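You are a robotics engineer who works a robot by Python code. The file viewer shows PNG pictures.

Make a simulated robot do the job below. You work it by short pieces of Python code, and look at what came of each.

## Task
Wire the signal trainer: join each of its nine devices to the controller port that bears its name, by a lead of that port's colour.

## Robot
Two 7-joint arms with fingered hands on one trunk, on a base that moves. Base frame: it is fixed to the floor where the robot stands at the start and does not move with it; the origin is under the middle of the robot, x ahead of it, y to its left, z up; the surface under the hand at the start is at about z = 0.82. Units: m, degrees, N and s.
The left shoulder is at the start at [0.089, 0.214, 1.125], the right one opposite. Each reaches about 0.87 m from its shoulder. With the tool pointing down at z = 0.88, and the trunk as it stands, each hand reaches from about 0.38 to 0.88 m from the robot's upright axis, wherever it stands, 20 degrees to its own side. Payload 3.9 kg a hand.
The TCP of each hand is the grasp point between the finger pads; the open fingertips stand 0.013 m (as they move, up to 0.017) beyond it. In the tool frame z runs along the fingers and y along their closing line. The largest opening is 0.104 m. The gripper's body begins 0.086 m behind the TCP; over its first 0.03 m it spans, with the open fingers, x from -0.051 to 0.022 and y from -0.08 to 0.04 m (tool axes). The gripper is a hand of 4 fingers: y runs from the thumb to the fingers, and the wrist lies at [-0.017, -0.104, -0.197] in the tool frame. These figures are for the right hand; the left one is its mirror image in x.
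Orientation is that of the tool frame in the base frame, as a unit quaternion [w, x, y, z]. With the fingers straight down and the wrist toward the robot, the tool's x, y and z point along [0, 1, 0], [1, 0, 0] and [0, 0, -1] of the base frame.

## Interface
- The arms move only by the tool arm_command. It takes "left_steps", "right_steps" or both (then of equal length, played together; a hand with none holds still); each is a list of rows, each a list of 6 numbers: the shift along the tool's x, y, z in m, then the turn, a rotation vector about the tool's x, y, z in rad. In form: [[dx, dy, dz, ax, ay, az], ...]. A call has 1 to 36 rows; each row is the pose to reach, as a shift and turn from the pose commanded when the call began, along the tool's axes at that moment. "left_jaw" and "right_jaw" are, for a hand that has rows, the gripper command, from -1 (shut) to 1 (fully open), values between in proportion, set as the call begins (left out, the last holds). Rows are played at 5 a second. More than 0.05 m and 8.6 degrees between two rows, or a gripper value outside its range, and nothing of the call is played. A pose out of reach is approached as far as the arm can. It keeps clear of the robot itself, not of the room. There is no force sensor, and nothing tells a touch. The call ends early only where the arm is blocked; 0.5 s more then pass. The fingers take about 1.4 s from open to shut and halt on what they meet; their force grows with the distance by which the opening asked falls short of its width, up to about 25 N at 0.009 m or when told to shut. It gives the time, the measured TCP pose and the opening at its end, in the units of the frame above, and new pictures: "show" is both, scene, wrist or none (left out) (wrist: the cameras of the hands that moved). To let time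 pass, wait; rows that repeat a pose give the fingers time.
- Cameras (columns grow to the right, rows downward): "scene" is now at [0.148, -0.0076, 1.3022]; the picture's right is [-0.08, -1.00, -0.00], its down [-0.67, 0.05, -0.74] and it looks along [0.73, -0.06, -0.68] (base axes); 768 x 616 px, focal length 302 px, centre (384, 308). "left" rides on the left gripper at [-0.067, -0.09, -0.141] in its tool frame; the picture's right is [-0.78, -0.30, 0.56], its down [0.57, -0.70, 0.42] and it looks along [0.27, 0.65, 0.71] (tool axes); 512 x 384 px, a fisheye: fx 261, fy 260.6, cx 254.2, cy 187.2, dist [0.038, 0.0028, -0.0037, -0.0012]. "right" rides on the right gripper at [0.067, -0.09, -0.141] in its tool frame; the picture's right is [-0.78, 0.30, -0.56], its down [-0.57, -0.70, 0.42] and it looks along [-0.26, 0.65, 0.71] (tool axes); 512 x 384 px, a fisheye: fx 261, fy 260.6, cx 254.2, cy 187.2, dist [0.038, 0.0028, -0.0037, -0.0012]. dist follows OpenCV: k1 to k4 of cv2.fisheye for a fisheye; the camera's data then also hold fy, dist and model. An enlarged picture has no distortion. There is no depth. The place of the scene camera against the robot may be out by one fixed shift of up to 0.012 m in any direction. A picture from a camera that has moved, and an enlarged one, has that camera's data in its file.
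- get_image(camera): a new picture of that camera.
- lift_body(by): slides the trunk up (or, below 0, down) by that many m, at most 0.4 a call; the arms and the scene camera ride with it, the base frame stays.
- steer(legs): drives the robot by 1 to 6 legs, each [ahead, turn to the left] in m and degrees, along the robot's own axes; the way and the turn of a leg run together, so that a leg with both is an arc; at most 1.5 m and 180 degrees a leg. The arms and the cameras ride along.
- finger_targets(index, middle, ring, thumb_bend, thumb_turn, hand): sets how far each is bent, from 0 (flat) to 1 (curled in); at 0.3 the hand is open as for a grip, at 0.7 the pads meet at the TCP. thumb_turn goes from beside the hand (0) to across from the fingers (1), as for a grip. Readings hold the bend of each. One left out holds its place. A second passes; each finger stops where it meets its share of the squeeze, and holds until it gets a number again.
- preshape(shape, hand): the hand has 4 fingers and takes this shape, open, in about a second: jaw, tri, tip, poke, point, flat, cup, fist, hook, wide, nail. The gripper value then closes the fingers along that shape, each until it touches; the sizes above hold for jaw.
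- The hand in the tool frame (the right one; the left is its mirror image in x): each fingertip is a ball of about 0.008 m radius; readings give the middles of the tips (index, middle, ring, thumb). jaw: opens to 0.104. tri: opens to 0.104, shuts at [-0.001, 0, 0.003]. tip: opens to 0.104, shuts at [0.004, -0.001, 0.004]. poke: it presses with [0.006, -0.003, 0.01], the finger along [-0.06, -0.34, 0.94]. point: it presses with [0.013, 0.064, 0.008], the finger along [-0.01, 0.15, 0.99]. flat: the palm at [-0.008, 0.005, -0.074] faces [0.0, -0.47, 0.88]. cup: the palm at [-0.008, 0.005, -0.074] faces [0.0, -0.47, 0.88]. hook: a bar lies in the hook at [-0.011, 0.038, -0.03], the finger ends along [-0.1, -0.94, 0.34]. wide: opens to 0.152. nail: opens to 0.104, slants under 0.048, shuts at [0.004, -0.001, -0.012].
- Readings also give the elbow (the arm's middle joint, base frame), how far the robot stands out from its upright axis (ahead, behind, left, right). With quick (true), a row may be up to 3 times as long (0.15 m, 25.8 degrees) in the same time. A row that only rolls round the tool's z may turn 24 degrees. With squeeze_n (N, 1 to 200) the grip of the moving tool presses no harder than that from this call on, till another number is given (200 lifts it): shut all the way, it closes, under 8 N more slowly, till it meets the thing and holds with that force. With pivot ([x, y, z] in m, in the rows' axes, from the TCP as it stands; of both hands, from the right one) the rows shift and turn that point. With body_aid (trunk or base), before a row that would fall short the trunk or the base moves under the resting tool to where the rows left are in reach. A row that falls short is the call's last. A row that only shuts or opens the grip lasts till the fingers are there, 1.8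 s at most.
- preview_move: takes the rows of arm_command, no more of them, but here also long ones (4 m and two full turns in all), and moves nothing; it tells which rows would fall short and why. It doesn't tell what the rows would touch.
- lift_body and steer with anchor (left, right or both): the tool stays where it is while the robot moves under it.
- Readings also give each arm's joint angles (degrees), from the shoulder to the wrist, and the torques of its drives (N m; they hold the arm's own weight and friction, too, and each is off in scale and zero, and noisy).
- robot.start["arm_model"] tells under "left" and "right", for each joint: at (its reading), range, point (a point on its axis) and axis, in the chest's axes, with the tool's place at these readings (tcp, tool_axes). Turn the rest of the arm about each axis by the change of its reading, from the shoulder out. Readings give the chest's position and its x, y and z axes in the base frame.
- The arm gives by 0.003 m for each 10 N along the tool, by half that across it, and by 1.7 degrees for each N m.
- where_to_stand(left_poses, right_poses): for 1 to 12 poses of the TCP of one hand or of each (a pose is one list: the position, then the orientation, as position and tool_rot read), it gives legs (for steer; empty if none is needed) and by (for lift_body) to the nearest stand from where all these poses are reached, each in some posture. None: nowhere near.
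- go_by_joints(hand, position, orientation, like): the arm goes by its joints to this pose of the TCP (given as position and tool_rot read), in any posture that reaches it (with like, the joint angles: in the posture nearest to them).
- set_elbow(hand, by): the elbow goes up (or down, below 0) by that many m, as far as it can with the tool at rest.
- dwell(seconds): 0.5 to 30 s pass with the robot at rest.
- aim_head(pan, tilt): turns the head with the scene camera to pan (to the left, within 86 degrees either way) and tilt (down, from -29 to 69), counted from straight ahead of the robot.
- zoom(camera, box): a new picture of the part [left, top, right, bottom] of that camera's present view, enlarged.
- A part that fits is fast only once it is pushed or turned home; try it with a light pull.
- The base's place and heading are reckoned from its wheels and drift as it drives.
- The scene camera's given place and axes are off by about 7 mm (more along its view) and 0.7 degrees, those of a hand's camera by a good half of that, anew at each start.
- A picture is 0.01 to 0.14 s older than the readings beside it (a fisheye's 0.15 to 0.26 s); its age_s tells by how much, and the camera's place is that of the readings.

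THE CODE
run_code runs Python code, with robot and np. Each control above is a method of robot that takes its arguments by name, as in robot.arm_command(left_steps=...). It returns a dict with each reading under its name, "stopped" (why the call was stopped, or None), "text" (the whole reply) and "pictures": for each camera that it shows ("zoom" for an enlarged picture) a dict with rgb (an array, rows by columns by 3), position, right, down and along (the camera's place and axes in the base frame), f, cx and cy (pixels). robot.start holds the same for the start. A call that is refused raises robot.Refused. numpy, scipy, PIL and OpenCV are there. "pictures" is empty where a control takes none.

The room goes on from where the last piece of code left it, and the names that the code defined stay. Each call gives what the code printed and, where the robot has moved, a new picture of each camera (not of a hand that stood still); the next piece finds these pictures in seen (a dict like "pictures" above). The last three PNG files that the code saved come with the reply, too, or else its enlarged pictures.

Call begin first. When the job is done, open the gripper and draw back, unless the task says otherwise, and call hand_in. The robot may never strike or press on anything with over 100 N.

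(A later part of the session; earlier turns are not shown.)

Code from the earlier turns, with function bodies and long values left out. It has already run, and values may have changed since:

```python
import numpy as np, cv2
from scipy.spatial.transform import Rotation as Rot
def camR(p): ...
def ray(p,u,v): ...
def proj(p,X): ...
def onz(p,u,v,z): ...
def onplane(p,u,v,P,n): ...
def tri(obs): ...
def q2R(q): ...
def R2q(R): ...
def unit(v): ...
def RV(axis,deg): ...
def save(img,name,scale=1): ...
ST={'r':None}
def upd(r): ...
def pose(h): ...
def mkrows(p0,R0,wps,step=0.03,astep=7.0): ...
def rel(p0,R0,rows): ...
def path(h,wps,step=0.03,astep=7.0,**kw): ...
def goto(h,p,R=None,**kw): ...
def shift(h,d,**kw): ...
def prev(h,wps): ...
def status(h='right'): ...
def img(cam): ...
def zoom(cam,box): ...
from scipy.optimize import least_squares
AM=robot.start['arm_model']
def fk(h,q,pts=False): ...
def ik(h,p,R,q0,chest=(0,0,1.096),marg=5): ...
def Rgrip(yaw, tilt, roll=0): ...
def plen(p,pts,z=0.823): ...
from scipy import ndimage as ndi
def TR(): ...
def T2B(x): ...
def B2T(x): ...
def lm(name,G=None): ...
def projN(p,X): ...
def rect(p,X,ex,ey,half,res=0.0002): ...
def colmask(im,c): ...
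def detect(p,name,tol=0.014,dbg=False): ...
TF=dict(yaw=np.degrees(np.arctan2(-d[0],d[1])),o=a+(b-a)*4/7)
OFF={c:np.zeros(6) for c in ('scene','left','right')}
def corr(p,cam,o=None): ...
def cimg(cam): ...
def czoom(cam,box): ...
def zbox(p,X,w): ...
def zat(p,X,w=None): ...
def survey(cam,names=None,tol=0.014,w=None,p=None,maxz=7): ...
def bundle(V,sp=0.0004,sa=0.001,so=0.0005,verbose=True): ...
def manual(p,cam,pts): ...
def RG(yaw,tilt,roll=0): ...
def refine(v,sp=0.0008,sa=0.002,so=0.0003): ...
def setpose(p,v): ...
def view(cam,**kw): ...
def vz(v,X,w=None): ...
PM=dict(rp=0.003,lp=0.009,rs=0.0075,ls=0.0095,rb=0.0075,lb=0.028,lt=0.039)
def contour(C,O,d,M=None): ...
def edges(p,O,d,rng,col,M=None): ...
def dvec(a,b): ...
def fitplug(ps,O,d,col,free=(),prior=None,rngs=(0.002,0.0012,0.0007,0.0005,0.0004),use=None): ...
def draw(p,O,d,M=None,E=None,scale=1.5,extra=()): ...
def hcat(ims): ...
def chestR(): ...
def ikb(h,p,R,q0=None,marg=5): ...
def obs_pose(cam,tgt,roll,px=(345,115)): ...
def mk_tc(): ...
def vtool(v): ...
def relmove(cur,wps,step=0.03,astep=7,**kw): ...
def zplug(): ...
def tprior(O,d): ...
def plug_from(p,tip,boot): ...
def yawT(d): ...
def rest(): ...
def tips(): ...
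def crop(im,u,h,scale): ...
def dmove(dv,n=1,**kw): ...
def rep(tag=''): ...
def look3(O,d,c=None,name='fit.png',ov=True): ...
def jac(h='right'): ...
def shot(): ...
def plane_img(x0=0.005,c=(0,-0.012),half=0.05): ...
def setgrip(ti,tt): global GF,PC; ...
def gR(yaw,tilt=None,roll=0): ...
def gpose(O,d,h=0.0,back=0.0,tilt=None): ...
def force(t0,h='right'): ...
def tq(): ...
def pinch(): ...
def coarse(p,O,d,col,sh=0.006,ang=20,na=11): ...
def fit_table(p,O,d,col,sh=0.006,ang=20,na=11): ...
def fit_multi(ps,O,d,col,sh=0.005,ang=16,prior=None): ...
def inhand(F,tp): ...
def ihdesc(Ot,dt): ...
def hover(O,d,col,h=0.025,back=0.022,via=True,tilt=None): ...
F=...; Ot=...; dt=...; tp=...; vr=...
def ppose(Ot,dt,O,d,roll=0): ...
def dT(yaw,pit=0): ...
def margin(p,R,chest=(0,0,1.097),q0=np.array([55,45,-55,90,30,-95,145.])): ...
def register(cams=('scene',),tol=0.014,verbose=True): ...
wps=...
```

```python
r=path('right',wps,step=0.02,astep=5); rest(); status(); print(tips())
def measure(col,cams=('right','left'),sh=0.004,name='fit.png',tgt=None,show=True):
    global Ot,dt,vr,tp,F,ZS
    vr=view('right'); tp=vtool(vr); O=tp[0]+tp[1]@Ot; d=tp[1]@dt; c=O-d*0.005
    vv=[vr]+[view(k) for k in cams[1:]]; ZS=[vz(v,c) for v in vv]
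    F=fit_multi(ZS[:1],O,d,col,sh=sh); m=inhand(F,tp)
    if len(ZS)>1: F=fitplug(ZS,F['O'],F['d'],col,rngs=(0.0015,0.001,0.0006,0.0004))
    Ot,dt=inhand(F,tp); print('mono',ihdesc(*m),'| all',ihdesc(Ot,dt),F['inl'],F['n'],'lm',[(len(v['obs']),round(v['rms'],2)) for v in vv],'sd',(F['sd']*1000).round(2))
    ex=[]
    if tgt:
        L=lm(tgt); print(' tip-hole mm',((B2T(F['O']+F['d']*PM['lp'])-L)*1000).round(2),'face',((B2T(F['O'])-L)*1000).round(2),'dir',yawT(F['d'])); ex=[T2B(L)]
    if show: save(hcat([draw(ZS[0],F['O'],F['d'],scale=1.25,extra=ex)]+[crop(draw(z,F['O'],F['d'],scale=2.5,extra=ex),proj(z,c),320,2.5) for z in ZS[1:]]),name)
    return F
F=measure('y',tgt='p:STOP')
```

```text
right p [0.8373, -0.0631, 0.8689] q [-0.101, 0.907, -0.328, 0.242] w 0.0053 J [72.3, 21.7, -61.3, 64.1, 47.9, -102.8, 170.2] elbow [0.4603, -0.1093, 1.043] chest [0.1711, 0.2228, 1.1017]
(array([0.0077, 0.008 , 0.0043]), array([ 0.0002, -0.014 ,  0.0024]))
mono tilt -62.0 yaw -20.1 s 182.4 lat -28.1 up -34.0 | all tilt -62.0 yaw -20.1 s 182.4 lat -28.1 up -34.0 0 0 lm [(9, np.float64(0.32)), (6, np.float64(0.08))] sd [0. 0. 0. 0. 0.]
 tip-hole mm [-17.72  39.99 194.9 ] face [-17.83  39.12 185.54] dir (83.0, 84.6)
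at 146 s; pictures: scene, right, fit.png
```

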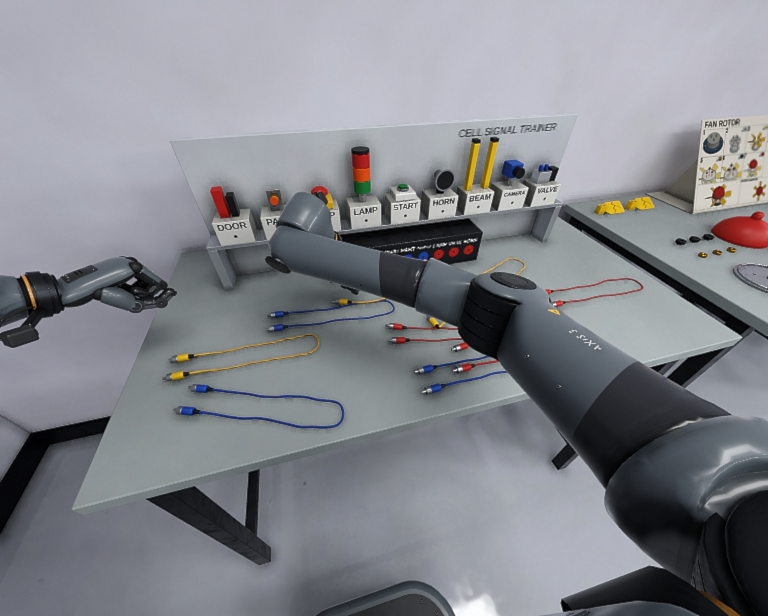

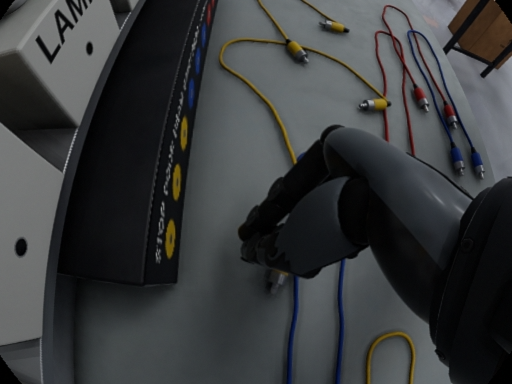

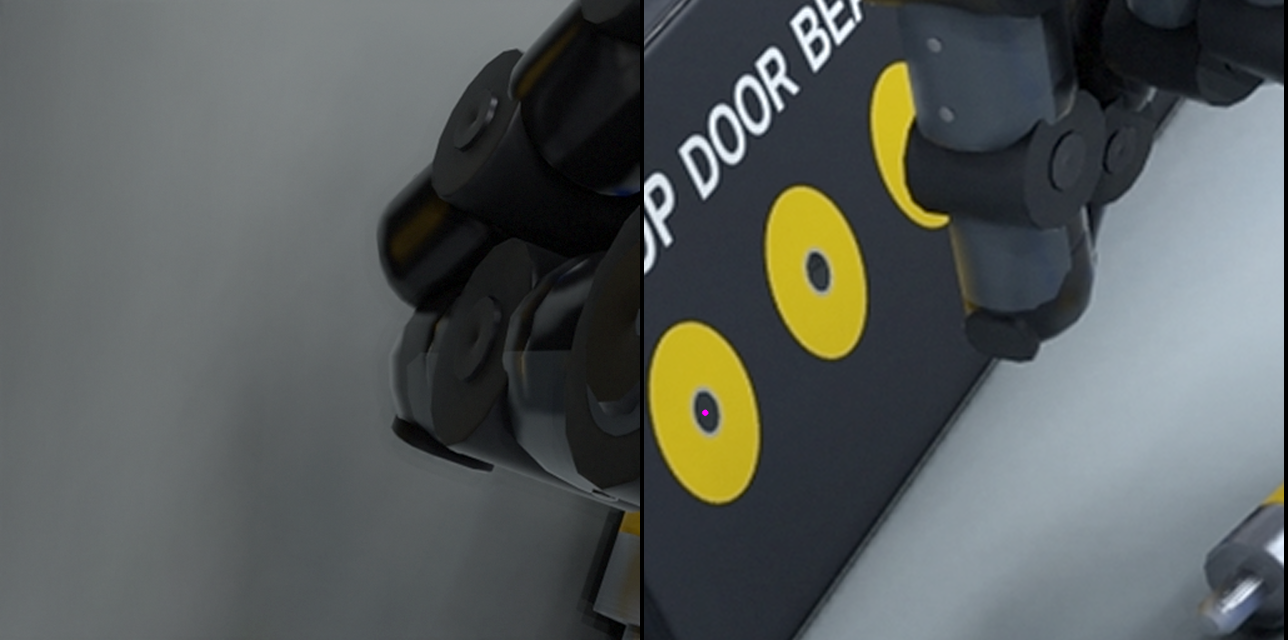

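```python
r=path('right',[(T2B((-0.10,0.12,0.93)),gR(TF['yaw']+30,30,10)),(T2B((-0.20,-0.25,1.0)),gR(TF['yaw']+80,30))]); rest()
def topview(cam='scene',box=(-0.45,0.03,-0.62,0.62),res=0.001,z=None,name='top.png',marks=()):
    z=zplug()-0.003 if z is None else z
    p=cimg(cam); us=np.arange(box[1],box[0],-res); vs_=np.arange(box[3],box[2],-res); Vv,U=np.meshgrid(vs_,us)
    X=np.stack([U,Vv,np.full_like(U,z)],-1)@TR().T+TF['o']; uv=projN(p,X); H,W=p['rgb'].shape[:2]
    out=cv2.remap(p['rgb'],(uv[...,0]-0.5).astype(np.float32),(uv[...,1]-0.5).astype(np.float32),cv2.INTER_CUBIC)
    l,t=np.clip(uv.reshape(-1,2).min(0),0,[W,H]); r_,b=np.clip(uv.reshape(-1,2).max(0),0,[W,H]); w=270; h=w*H/W
    for x in np.linspace(l,max(l,r_-w),int(np.ceil((r_-l)/(w-10)))):
        for y in np.linspace(t,max(t,b-h),int(np.ceil((b-t)/(h-10)))):
            x=min(x,W-w); y=min(y,H-h); zz=czoom(cam,[x,y,x+w,y+h]); uv=(projN(zz,X)-0.5).astype(np.float32); Hh,Ww=zz['rgb'].shape[:2]
            ok=(uv[...,0]>1)&(uv[...,0]<Ww-2)&(uv[...,1]>1)&(uv[...,1]<Hh-2); out[ok]=cv2.remap(zz['rgb'],uv[...,0],uv[...,1],cv2.INTER_LINEAR)[ok]
    raw=out.copy()
    for u in np.arange(np.ceil(box[0]*10)/10,box[1],0.1):
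        for v in np.arange(np.ceil(box[2]*10)/10,box[3],0.1):
            c=(int((box[3]-v)/res),int((box[1]-u)/res)); cv2.drawMarker(out,c,(0,90,0),cv2.MARKER_CROSS,7)
        cv2.putText(out,'%.1f'%u,(2,int((box[1]-u)/res)),0,0.45,(255,0,255),1)
    for v in np.arange(np.ceil(box[2]*10)/10,box[3],0.1): cv2.putText(out,'%.1f'%v,(int((box[3]-v)/res)-12,out.shape[0]-4),0,0.45,(255,0,255),1)
    save(out,name); global TOP; TOP=dict(box=box,res=res,img=raw,z=z)
def tpx(x,y,z=None): return T2B((TOP['box'][1]-y*TOP['res'],TOP['box'][3]-x*TOP['res'],zplug() if z is None else z))
topview()
```

```text
at 154 s; pictures: scene, right, top.png
```

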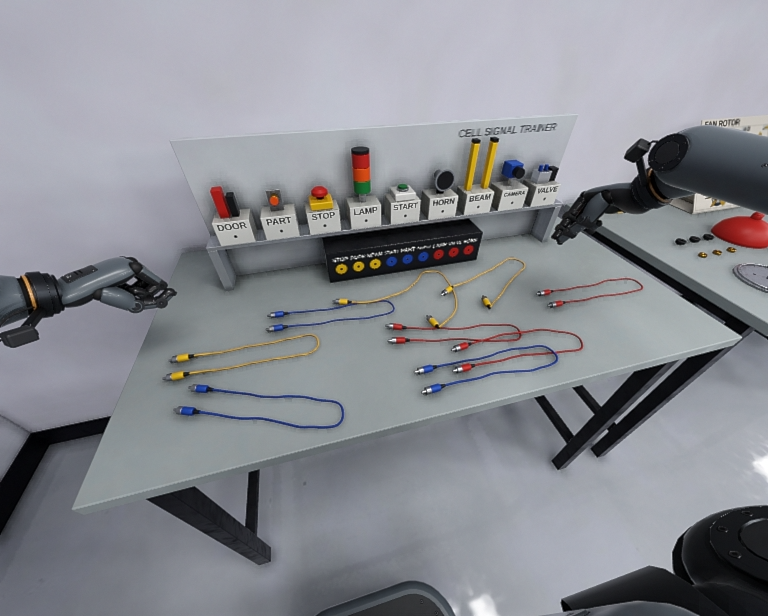

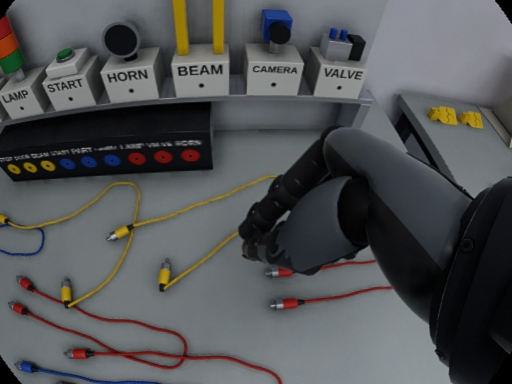

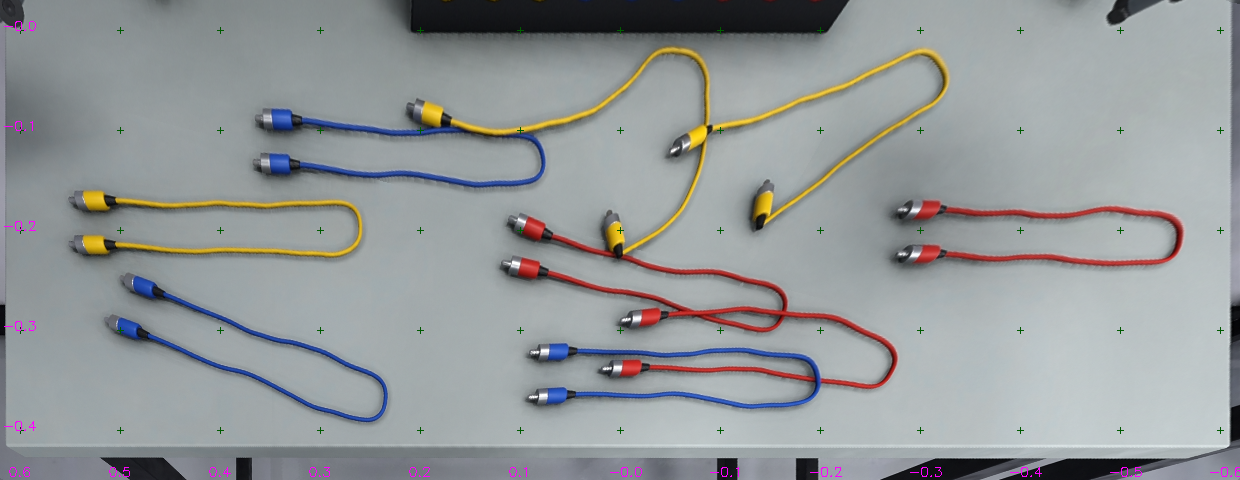

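```python
lib9=r'''
def ztab(): return zplug()-0.007
def cable_at(p,X,col,half=0.022,win=0.012):
    X=np.array(X,float); X[2]=ztab()+0.002; ex=np.array([1,0,0.]); ey=np.array([0,1,0.])
    im,ok,a,b=rect(p,X,ex,ey,half+0.012,0.0002); s=ndi.gaussian_filter(colmask(im,col),1); m=(s>np.percentile(s[ok],98)*0.45)&ok
    L,n=ndi.label(m); dist=np.hypot(a,b); ids=[(dist[L==i].min(),i) for i in range(1,n+1) if (L==i).sum()>400]; d0,i=min(ids)
    k=L==i; j=np.argmin(np.where(k,dist,9)); k&=np.hypot(a-a.flat[j],b-b.flat[j])<half; P=np.c_[a[k],b[k]]; c=P.mean(0); u,sv,vt=np.linalg.svd(P-c,full_matrices=False); t=vt[0]
    al=(P-c)@t; nn=np.array([-t[1],t[0]]); pf=np.polyfit(al,(P-c)@nn,2); c=c+nn*pf[2]*0.5
    return X+np.r_[c,0],np.r_[t,0],dict(d0=round(d0*1000,1),w=round(sv[1]/np.sqrt(len(P))*3464,1),l=round(np.ptp(al)*1000))
def fingers(i,t=None,tt=0.945):
    return upd(robot.finger_targets(hand='right',index=i,thumb_bend=i if t is None else t,thumb_turn=tt))
def squeeze(n): return upd(robot.arm_command(right_steps=[[0]*6],squeeze_n=n))
def width(): a,b=tips(); return round(float(np.linalg.norm(a-b))*1000,1)
def scene_plug(tip,boot,col):
    vs=view('scene'); a=tpx(*tip); b=tpx(*boot); d=unit(a-b); O=(a+b)/2+d*0.015; z=vz(vs,O); F=fit_table(z,O,d,col,0.007,20,11)
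    print('scene plug',B2T(F['O']),yawT(F['d']),F['inl'],F['n'],round(F['s'])); return F['O'],F['d'],z,vs
'''
open('lib9.py','w').write(lib9); exec(lib9)
upd(robot.finger_targets(hand='right',index=0.605,thumb_bend=0.605,thumb_turn=0.945,middle=1.0,ring=1.0)); print(tips())
setgrip([0.008,0.014,0.004],[0.008,-0.015,0.0035]); TILT=33
O,d,z,vs=scene_plug((612,213),(619,257),'y')
Xc,tc,info=cable_at(vz(vs,tpx(655,268)),tpx(655,268),'r'); print(B2T(Xc),yawT(tc),info)
save(draw(z,O,d,scale=1,extra=[Xc,Xc+tc*0.015,Xc-tc*0.015]),'fit.png')
for h,b in((0.07,0.02),(0,0)): print(ikb('right',*gpose(O,d,h,b),q0=np.array([55,45,-55,90,30,-95,145.]),marg=2)[:3])
```

```text
(array([0.008 , 0.0061, 0.0052]), array([ 0.0075, -0.0219,  0.0043]))
scene plug [-0.1925  0.0108  0.826 ] (14.1, 0.1) 76 81 93
[-0.2352 -0.0356  0.821 ] (75.4, 0.0) {'d0': np.float64(0.4), 'w': np.float64(4.9), 'l': 44}
(array([  12.9952,   27.5558,  -23.4794,  126.7015,  -15.1375, -107.4948,  109.2065]), np.float64(5.4341023949062e-05), np.float64(0.007554279858097912))
(array([ 20.9187,  52.5176, -43.9633, 122.7266,   2.8976, -98.7485, 139.2283]), np.float64(4.221242259505392e-05), np.float64(0.004121357139717402))
at 156 s; pictures: scene, right, fit.png
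```

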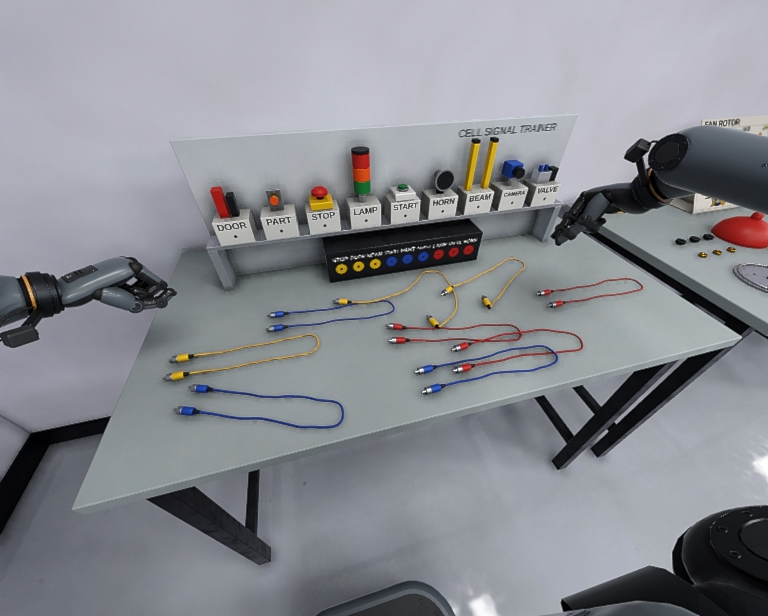

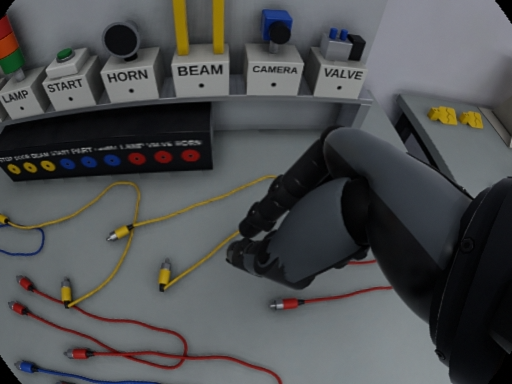

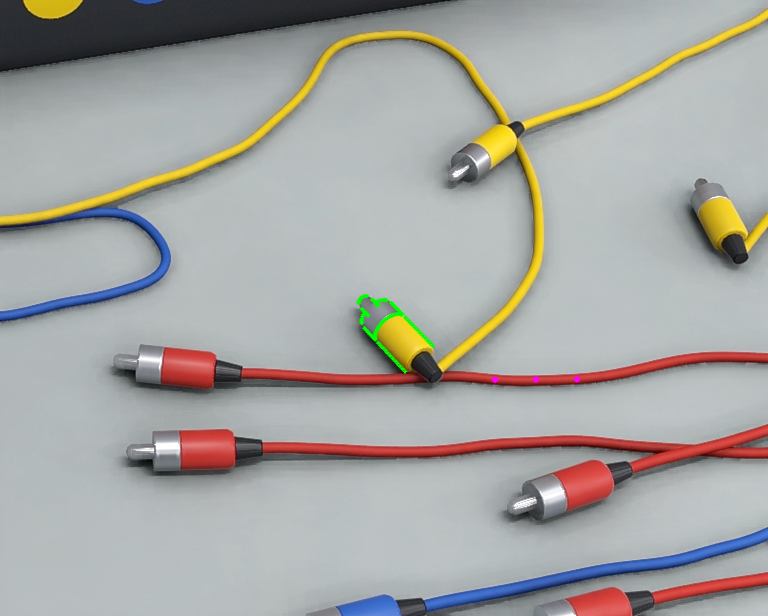

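```python
def fopen(b=0.605,tt=0.945):
    for k in range(3):
        fingers(b,b,tt); bd=ST['r']['right_bend']
        if bd[0]<b+0.025 and bd[3]<b+0.025: break
    print('open',tips())
fopen(); SG=0.018
goto('right',T2B((-0.2,-0.12,0.93)),gR(TF['yaw']+45))
vr,O,d,z=hover(O,d,'y')
relmove(vtool(vr),[gpose(O,d,0.015,0.0),gpose(O,d,0.003)],step=0.01); rest(); t0=tq(); print(pinch())
dmove([0,0,-0.004],2); rest(); print(pinch(),force(t0)); status()
fingers(0.72); rest(); print(tips(),width(),ST['r']['right_bend'],pinch(),force(t0))
vr=view('right'); tp=vtool(vr); Ot,dt=inhand(dict(O=O,d=d),tp)
F=measure('y',cams=('right','left'))
```

```text
open (array([0.008 , 0.0137, 0.0072]), array([ 0.0075, -0.023 ,  0.0033]))
hover e [ 1.2 -0.4  0.2 -0.7  0.4  0.6] 9 plug [-0.1922  0.011   0.826 ] (13.9, -0.2) 81 83 96 moved [ 0.4  0.1 -0. ]
[-0.2078  0.0089  0.8358]
[-0.2085  0.0079  0.8316] [-1.6686  0.0155 -1.7876]
right p [0.6412, -0.1803, 0.8304] q [0.013, 0.959, -0.022, 0.284] w 0.0367 J [35.6, 65.7, -60.4, 125.3, 15.2, -95.7, 154.1] elbow [0.2476, -0.2816, 1.0099] chest [0.1712, 0.2236, 1.1023]
(array([0.0071, 0.0078, 0.0018]), array([ 0.0069, -0.0179,  0.0022])) 25.7 [0.71, 1.0, 1.0, 0.64, 0.96] [-0.2087  0.0076  0.8311] [ 0.4778 -0.6372 -2.8729]
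mono tilt 34.3 yaw 3.5 s 18.1 lat -6.2 up -6.5 | all tilt 35.0 yaw 4.0 s 17.5 lat -7.1 up -4.9 123 134 lm [(8, np.float64(1.22)), (17, np.float64(0.08))] sd [0.05 0.07 0.11 3.29 4.44]
at 169 s; pictures: scene, right, fit.png
```

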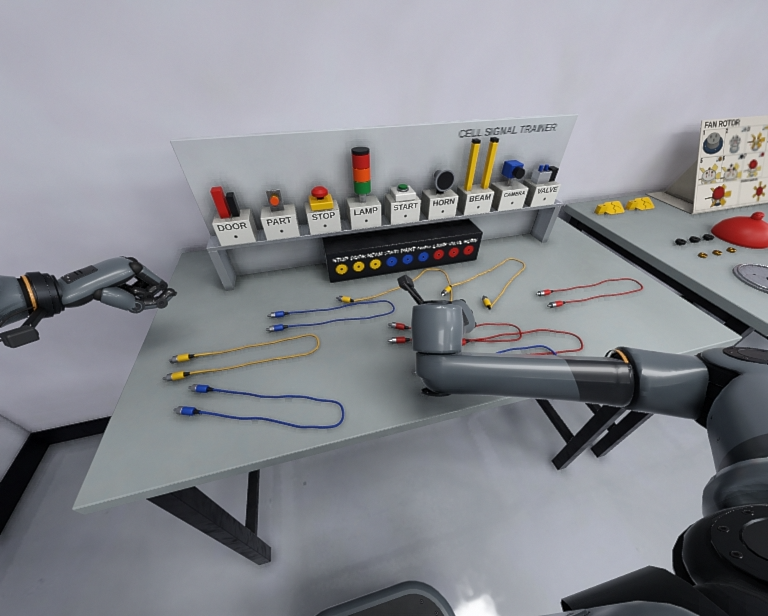

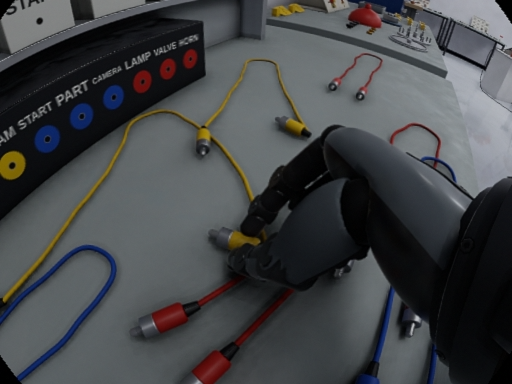

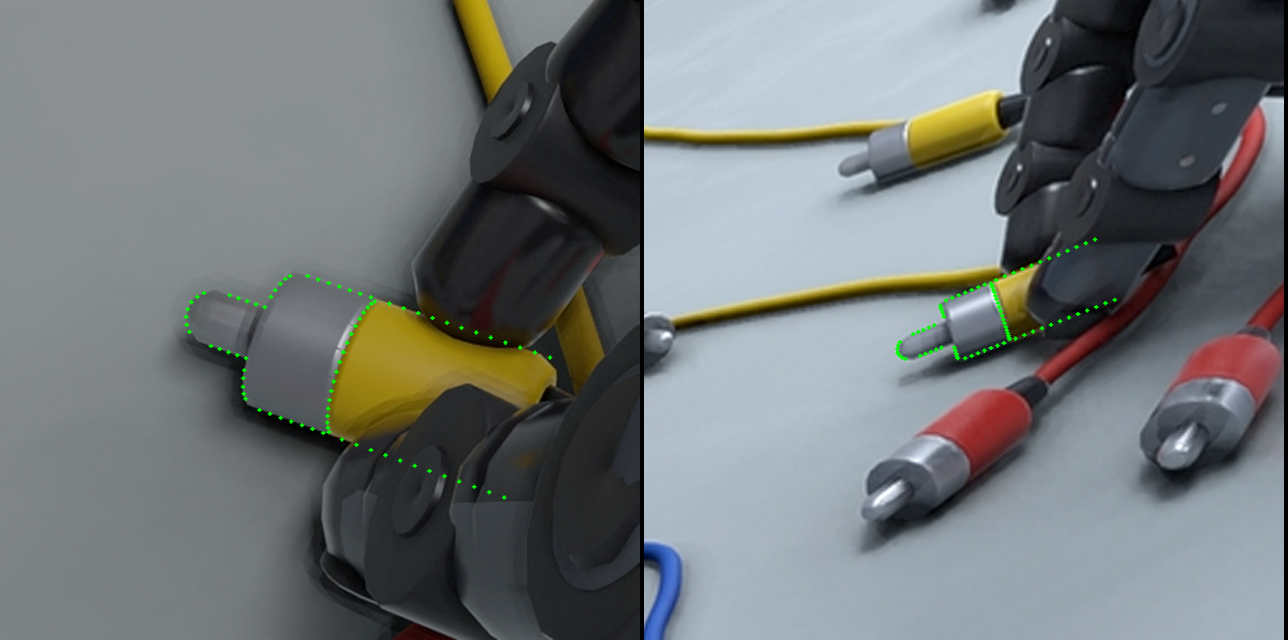

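```python
src=open('lib6.py').read(); i=src.index('def refine'); j=src.index('def setpose')
exec(src[i:j].replace('def refine','def refine0'))
def refine(v,**kw):
    for k in range(4):
        v=refine0(v,**kw)
        if len(v['obs'])<4: break
        err={n:np.linalg.norm(v['R'].T@unit(T2B(lm(n))-v['P'])-d['dc']) for n,d in v['obs'].items()}; n=max(err,key=err.get)
        if err[n]<0.0006: break
        del v['obs'][n]
    return v
dmove([0,0,0.015],3); rest(); print(tips(),width())
tcc=tc*np.sign(tc@dT(75)); Og=Xc+tcc*0.018; Og[2]=zplug()+0.012
r=path('right',[ppose(Ot,dt,Og,tcc)],step=0.008,astep=4); rest(); print(tips(),width())
F=measure('y',cams=('right','left'),name='fit.png')
vs=view('scene'); z=vz(vs,Xc); save(draw(z,F['O'],F['d'],scale=1,extra=[Xc,Xc+tc*0.015,Xc-tc*0.015]),'s.png')
```

```text
(array([0.0065, 0.0039, 0.001 ]), array([ 0.0053, -0.0183,  0.0028])) 22.3
(array([0.0065, 0.0039, 0.001 ]), array([ 0.0053, -0.0183,  0.0028])) 22.3
mono tilt 49.2 yaw -4.7 s 5.0 lat -24.5 up 29.1 | all tilt 44.2 yaw -3.5 s 6.6 lat -25.0 up 29.2 26 45 lm [(13, np.float64(0.1)), (17, np.float64(0.05))] sd [0.16 0.06 0.24 9.25 9.8 ]
at 175 s; pictures: scene, right, fit.png, s.png
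```

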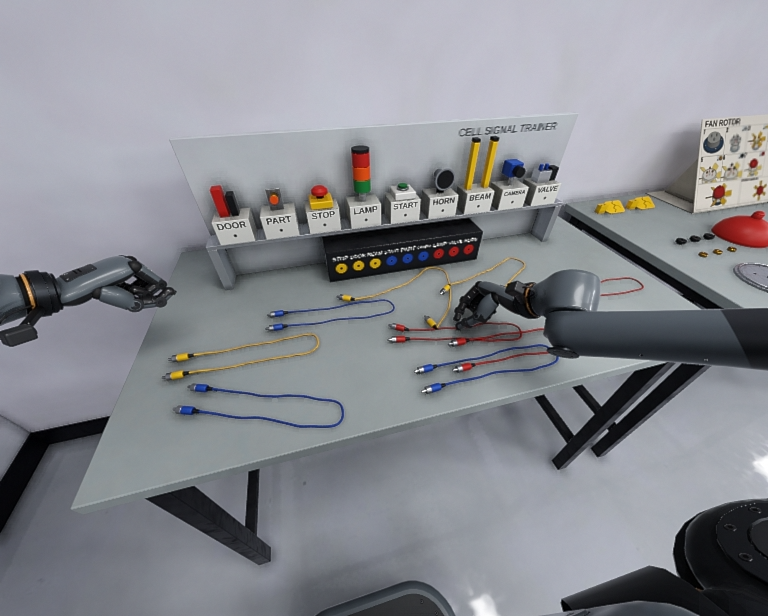

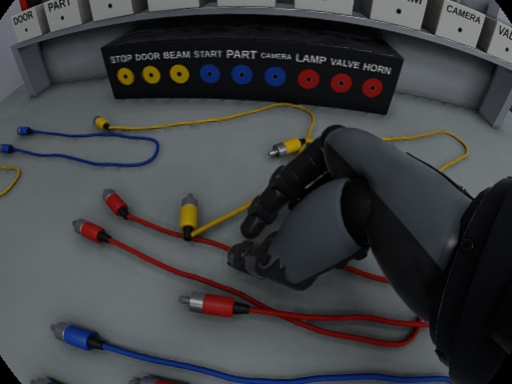

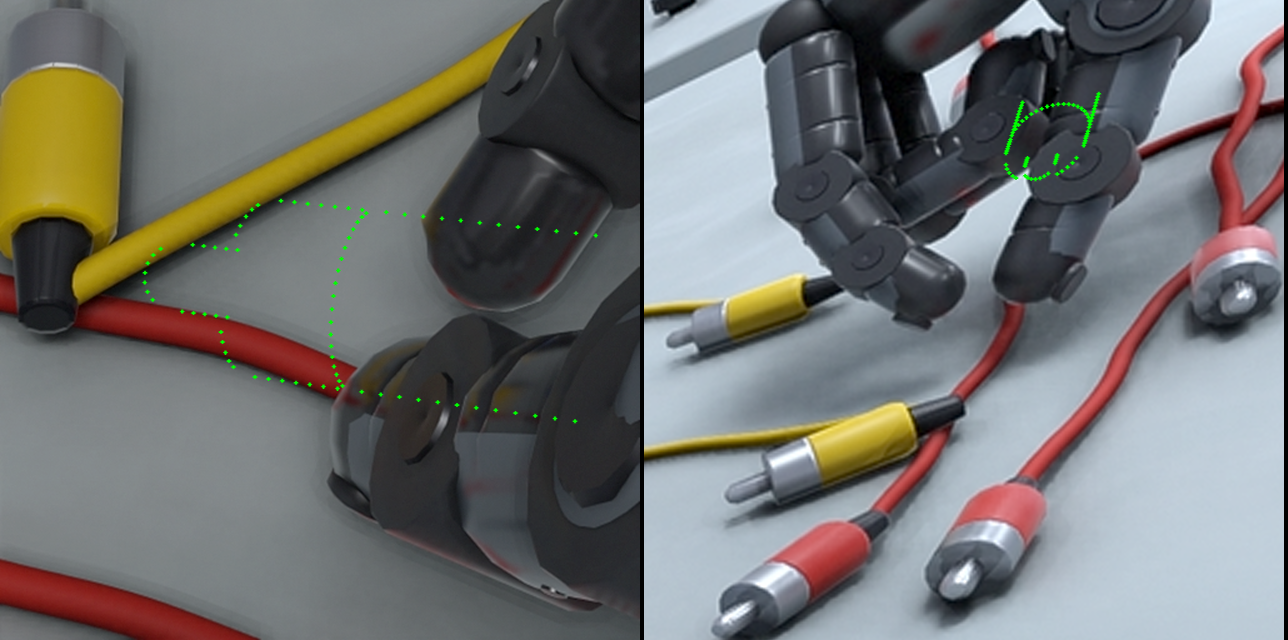

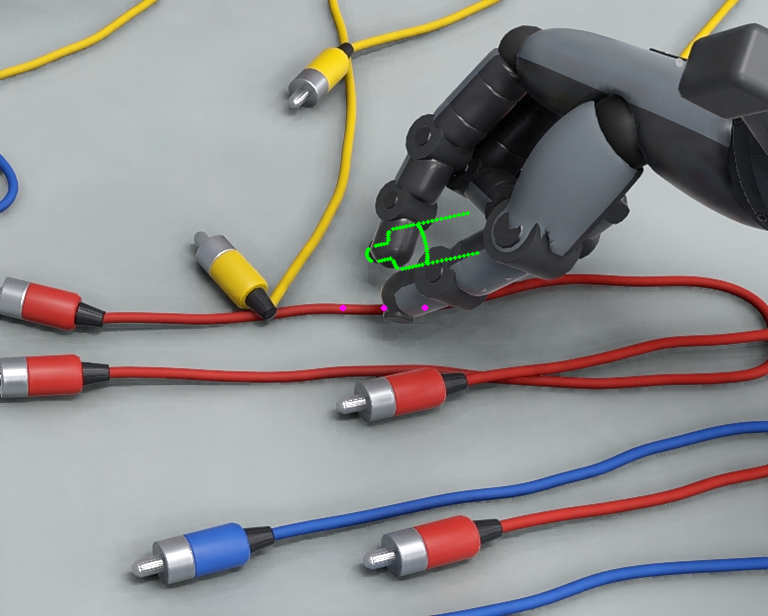

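```python
dmove([0,0,0.04],3)
upd(robot.preshape(shape='nail',hand='right')); r=upd(robot.arm_command(right_steps=[[0]*6],right_jaw=-0.53,squeeze_n=8)); print(r['right_width'],tips())
setgrip([0.0085,0.0145,-0.0125],[0.0005,-0.0155,-0.0127]); TILT=22; HC=0.003; SG=0.019
rest(); vs=view('scene'); O=T2B((-0.19,0.014,zplug())); d=dT(12); z=vz(vs,O); F=fit_table(z,O,d,'y',0.012,25,11); O,d=F['O'],F['d']; print(B2T(O),yawT(d),F['inl'],F['n'])
for h,b in((0.05,0.02),(0,0)): print(ikb('right',*gpose(O,d,h,b),q0=np.array([55,45,-55,90,30,-95,145.]),marg=1)[:3])
print(prev('right',[gpose(O,d,0.05,0.02),gpose(O,d,0,0)]))
```

```text
0.0244 (array([ 0.0097,  0.0196, -0.012 ]), array([ 0.0013, -0.0211, -0.0139]))
[-0.1948  0.0167  0.8259] (13.6, 0.4) 75 81
(array([  66.2587,   71.0954,  -77.1602,  126.4307,   53.0061, -101.7862,  168.3686]), np.float64(1.2562267432472896e-05), np.float64(0.0022458556888671354))
(array([  46.3668,   58.4337,  -61.7118,  116.7251,   36.7089, -106.5301,  159.6102]), np.float64(1.0226392030452922e-05), np.float64(0.0020579572189318887))
every row is in reach
right fingertips at the last pose, as now bent (base frame): [[0.646, -0.195, 0.83], [0.622, -0.167, 0.855], [0.603, -0.157, 0.858], [0.649, -0.154, 0.831]]
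at 180 s; pictures: scene, right, 654_zoom.png, 655_zoom.png, 656_zoom.png
```

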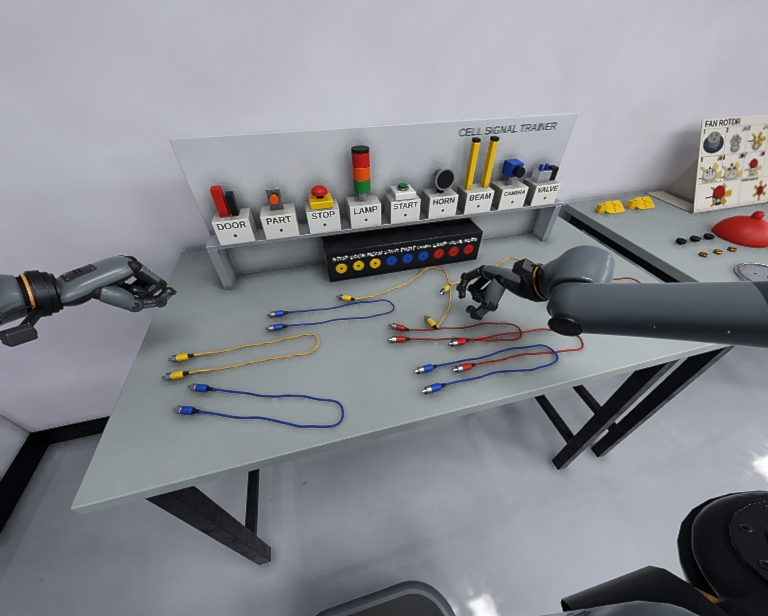

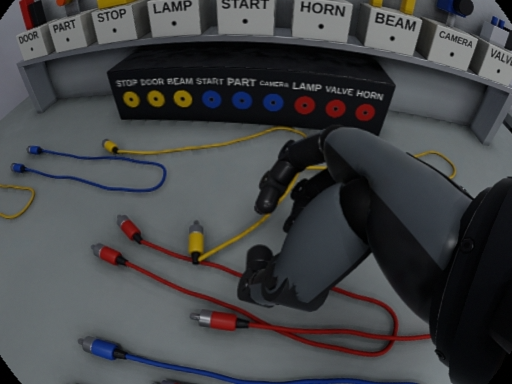

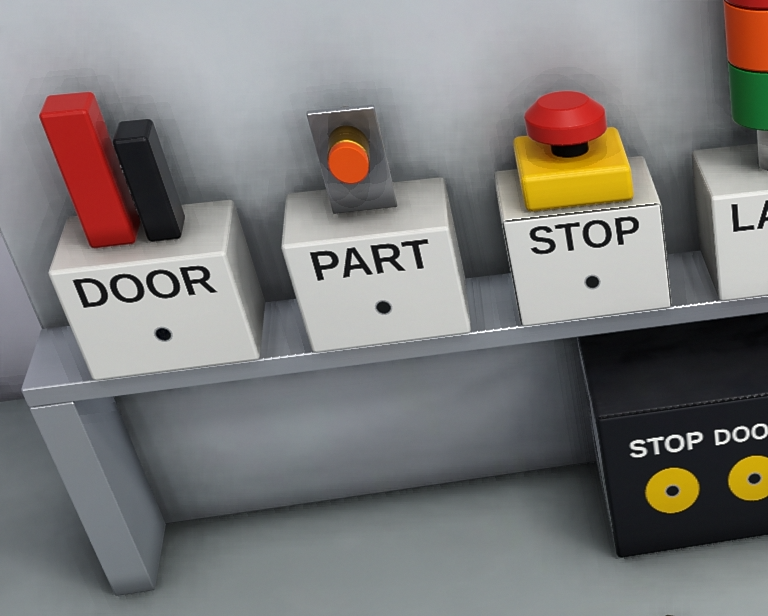

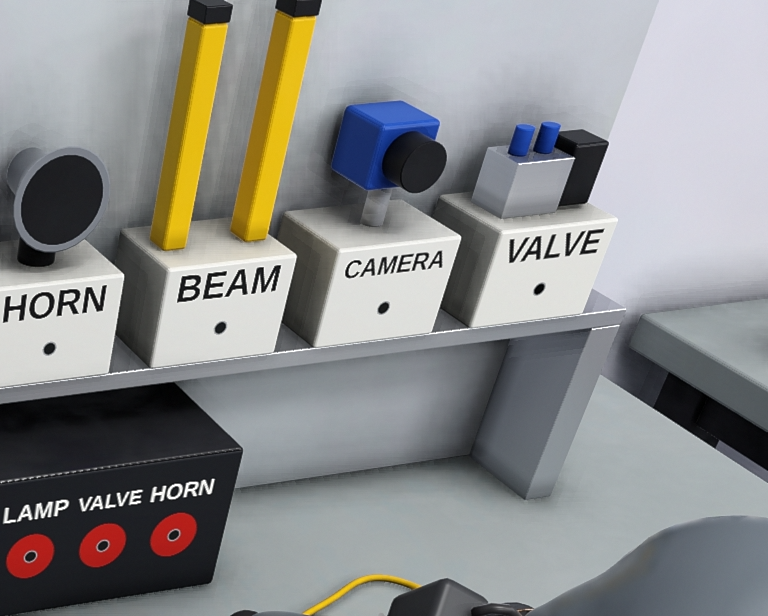

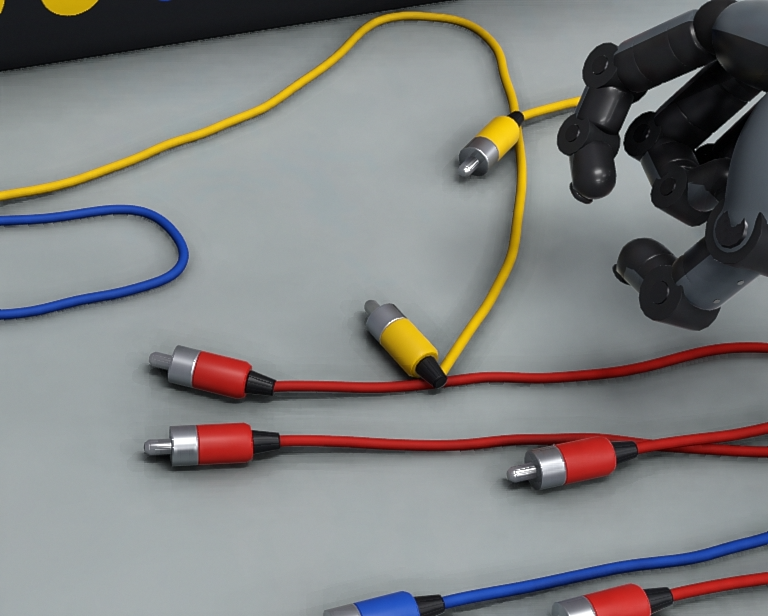

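```python
def nopic(): save(np.zeros((4,4,3)),'none.png')
vr,O,d,z=hover(O,d,'y',h=0.025,back=0.015,via=False)
relmove(vtool(vr),[gpose(O,d,0.015,0.0),gpose(O,d,0.005)],step=0.01); rest(); t0=tq(); print(pinch())
for i in range(3):
    dmove([0,0,-0.0023]); print(pinch(),force(t0))
r=upd(robot.arm_command(right_steps=[[0]*6],right_jaw=-1,squeeze_n=6)); print(r['right_width'],tips(),width(),pinch(),force(t0))
vr=view('right'); tp=vtool(vr); Ot,dt=inhand(dict(O=O,d=d),tp)
F=measure('y',cams=('right','left'),name='closed.png')
dmove([0,0,0.016],2); rest(); print(tips(),width())
F=measure('y',cams=('right','left'),name='lifted.png')
```

```text
hover e [-0.3 -1.2  0.7  0.3 -0.6 -0.1] 5 plug [-0.195   0.0171  0.8274] (12.9, -1.3) 76 79 88 moved [-0.1  0.5  1.4]
[-0.2124  0.0147  0.8343]
[-0.2106  0.014   0.8321] [ 0.7635  0.0645 -0.9181]
[-0.2107  0.0147  0.8311] [ 1.2067  0.2806 -2.1187]
[-0.2108  0.0147  0.8306] [ 2.159  -0.0242 -6.3614]
0.0091 (array([ 0.0083,  0.0091, -0.0119]), array([ 0.0004, -0.0158, -0.0134])) 26.2 [-0.2105  0.0129  0.8298] [-0.2632  1.4015 -2.6928]
mono tilt 23.8 yaw 6.3 s 16.8 lat -3.5 up -1.9 | all tilt 23.5 yaw 5.9 s 16.8 lat -2.9 up -3.0 80 122 lm [(5, np.float64(0.09)), (17, np.float64(0.04))] sd [0.03 0.07 0.14 2.58 3.44]
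(array([ 0.0083,  0.0091, -0.0119]), array([ 0.    , -0.0149, -0.014 ])) 25.5
mono tilt 24.8 yaw 1.8 s 16.8 lat -3.6 up -2.3 | all tilt 24.3 yaw 1.5 s 16.7 lat -2.8 up -4.0 96 120 lm [(5, np.float64(0.05)), (17, np.float64(0.09))] sd [0.03 0.08 0.11 3.23 3.52]
at 193 s; pictures: scene, right, closed.png, lifted.png
```

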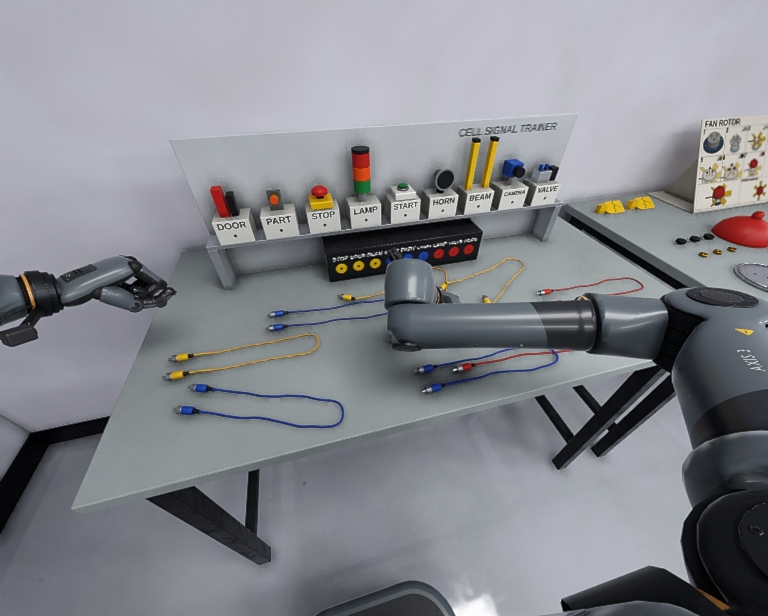

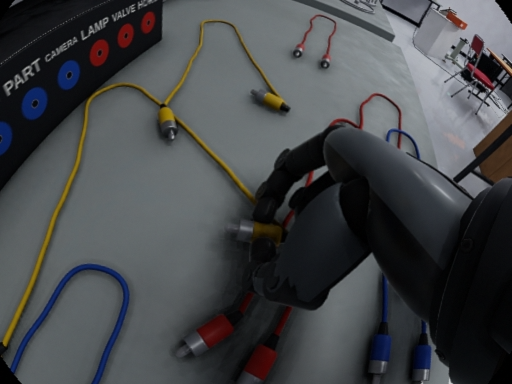

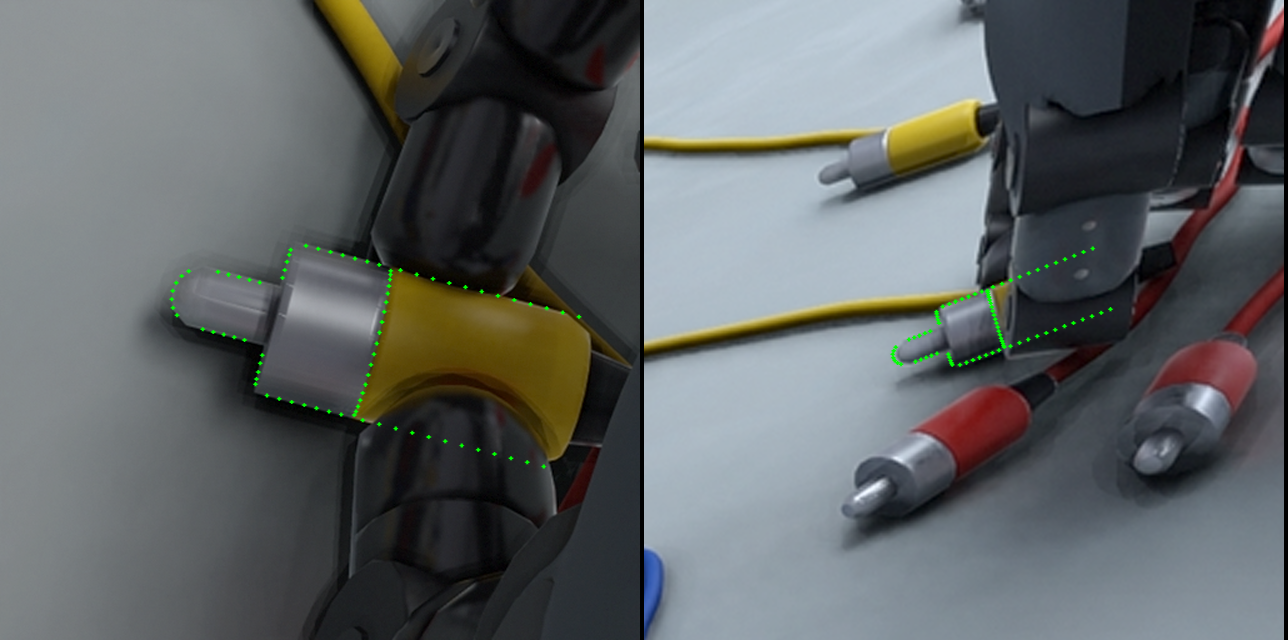

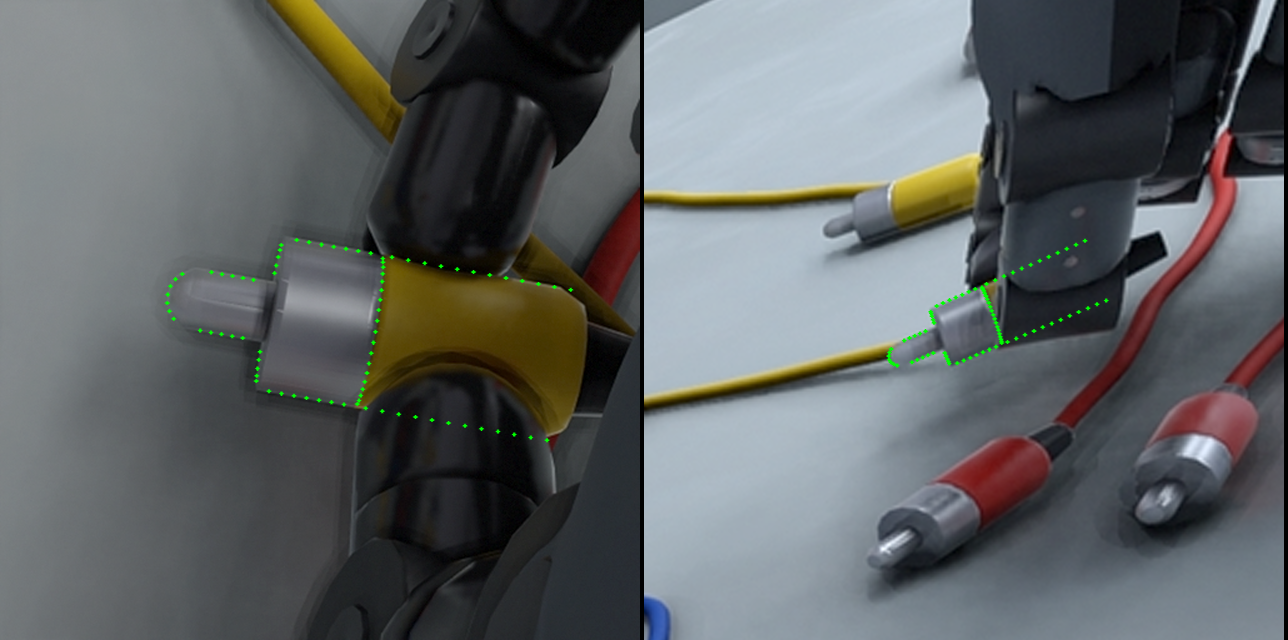

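```python
for n in (10,15,25):
    r=upd(robot.arm_command(right_steps=[[0]*6],right_jaw=-1,squeeze_n=n)); upd(robot.dwell(seconds=2)); print(n,r['right_width'],tips(),width())
    F=measure('y',cams=('right','left'),name='lifted.png')
    if F['inl']<60: break
```

```text
10 0.0072 (array([ 0.0085,  0.0081, -0.0114]), array([-0.0007, -0.0149, -0.0123])) 24.8
mono tilt 24.6 yaw -2.5 s 16.8 lat -3.6 up -2.8 | all tilt 23.8 yaw -3.1 s 16.5 lat -2.5 up -5.2 92 117 lm [(5, np.float64(0.05)), (17, np.float64(0.07))] sd [0.02 0.07 0.11 3.11 3.8 ]
15 0.0059 (array([ 0.0079,  0.0082, -0.011 ]), array([-0.0002, -0.0145, -0.0134])) 24.2
mono tilt 24.0 yaw -0.1 s 17.1 lat -3.6 up -2.9 | all tilt 23.5 yaw -0.6 s 17.0 lat -2.7 up -4.8 90 115 lm [(5, np.float64(0.05)), (17, np.float64(0.08))] sd [0.03 0.08 0.11 2.96 3.82]
25 0.005 (array([ 0.0079,  0.0082, -0.011 ]), array([-0.0005, -0.0147, -0.0131])) 24.5
mono tilt 24.0 yaw -0.9 s 17.1 lat -3.7 up -2.9 | all tilt 23.4 yaw -1.5 s 16.9 lat -2.8 up -5.0 91 111 lm [(5, np.float64(0.05)), (17, np.float64(0.08))] sd [0.03 0.07 0.11 3.23 3.93]
at 201 s; pictures: scene, right, lifted.png
```

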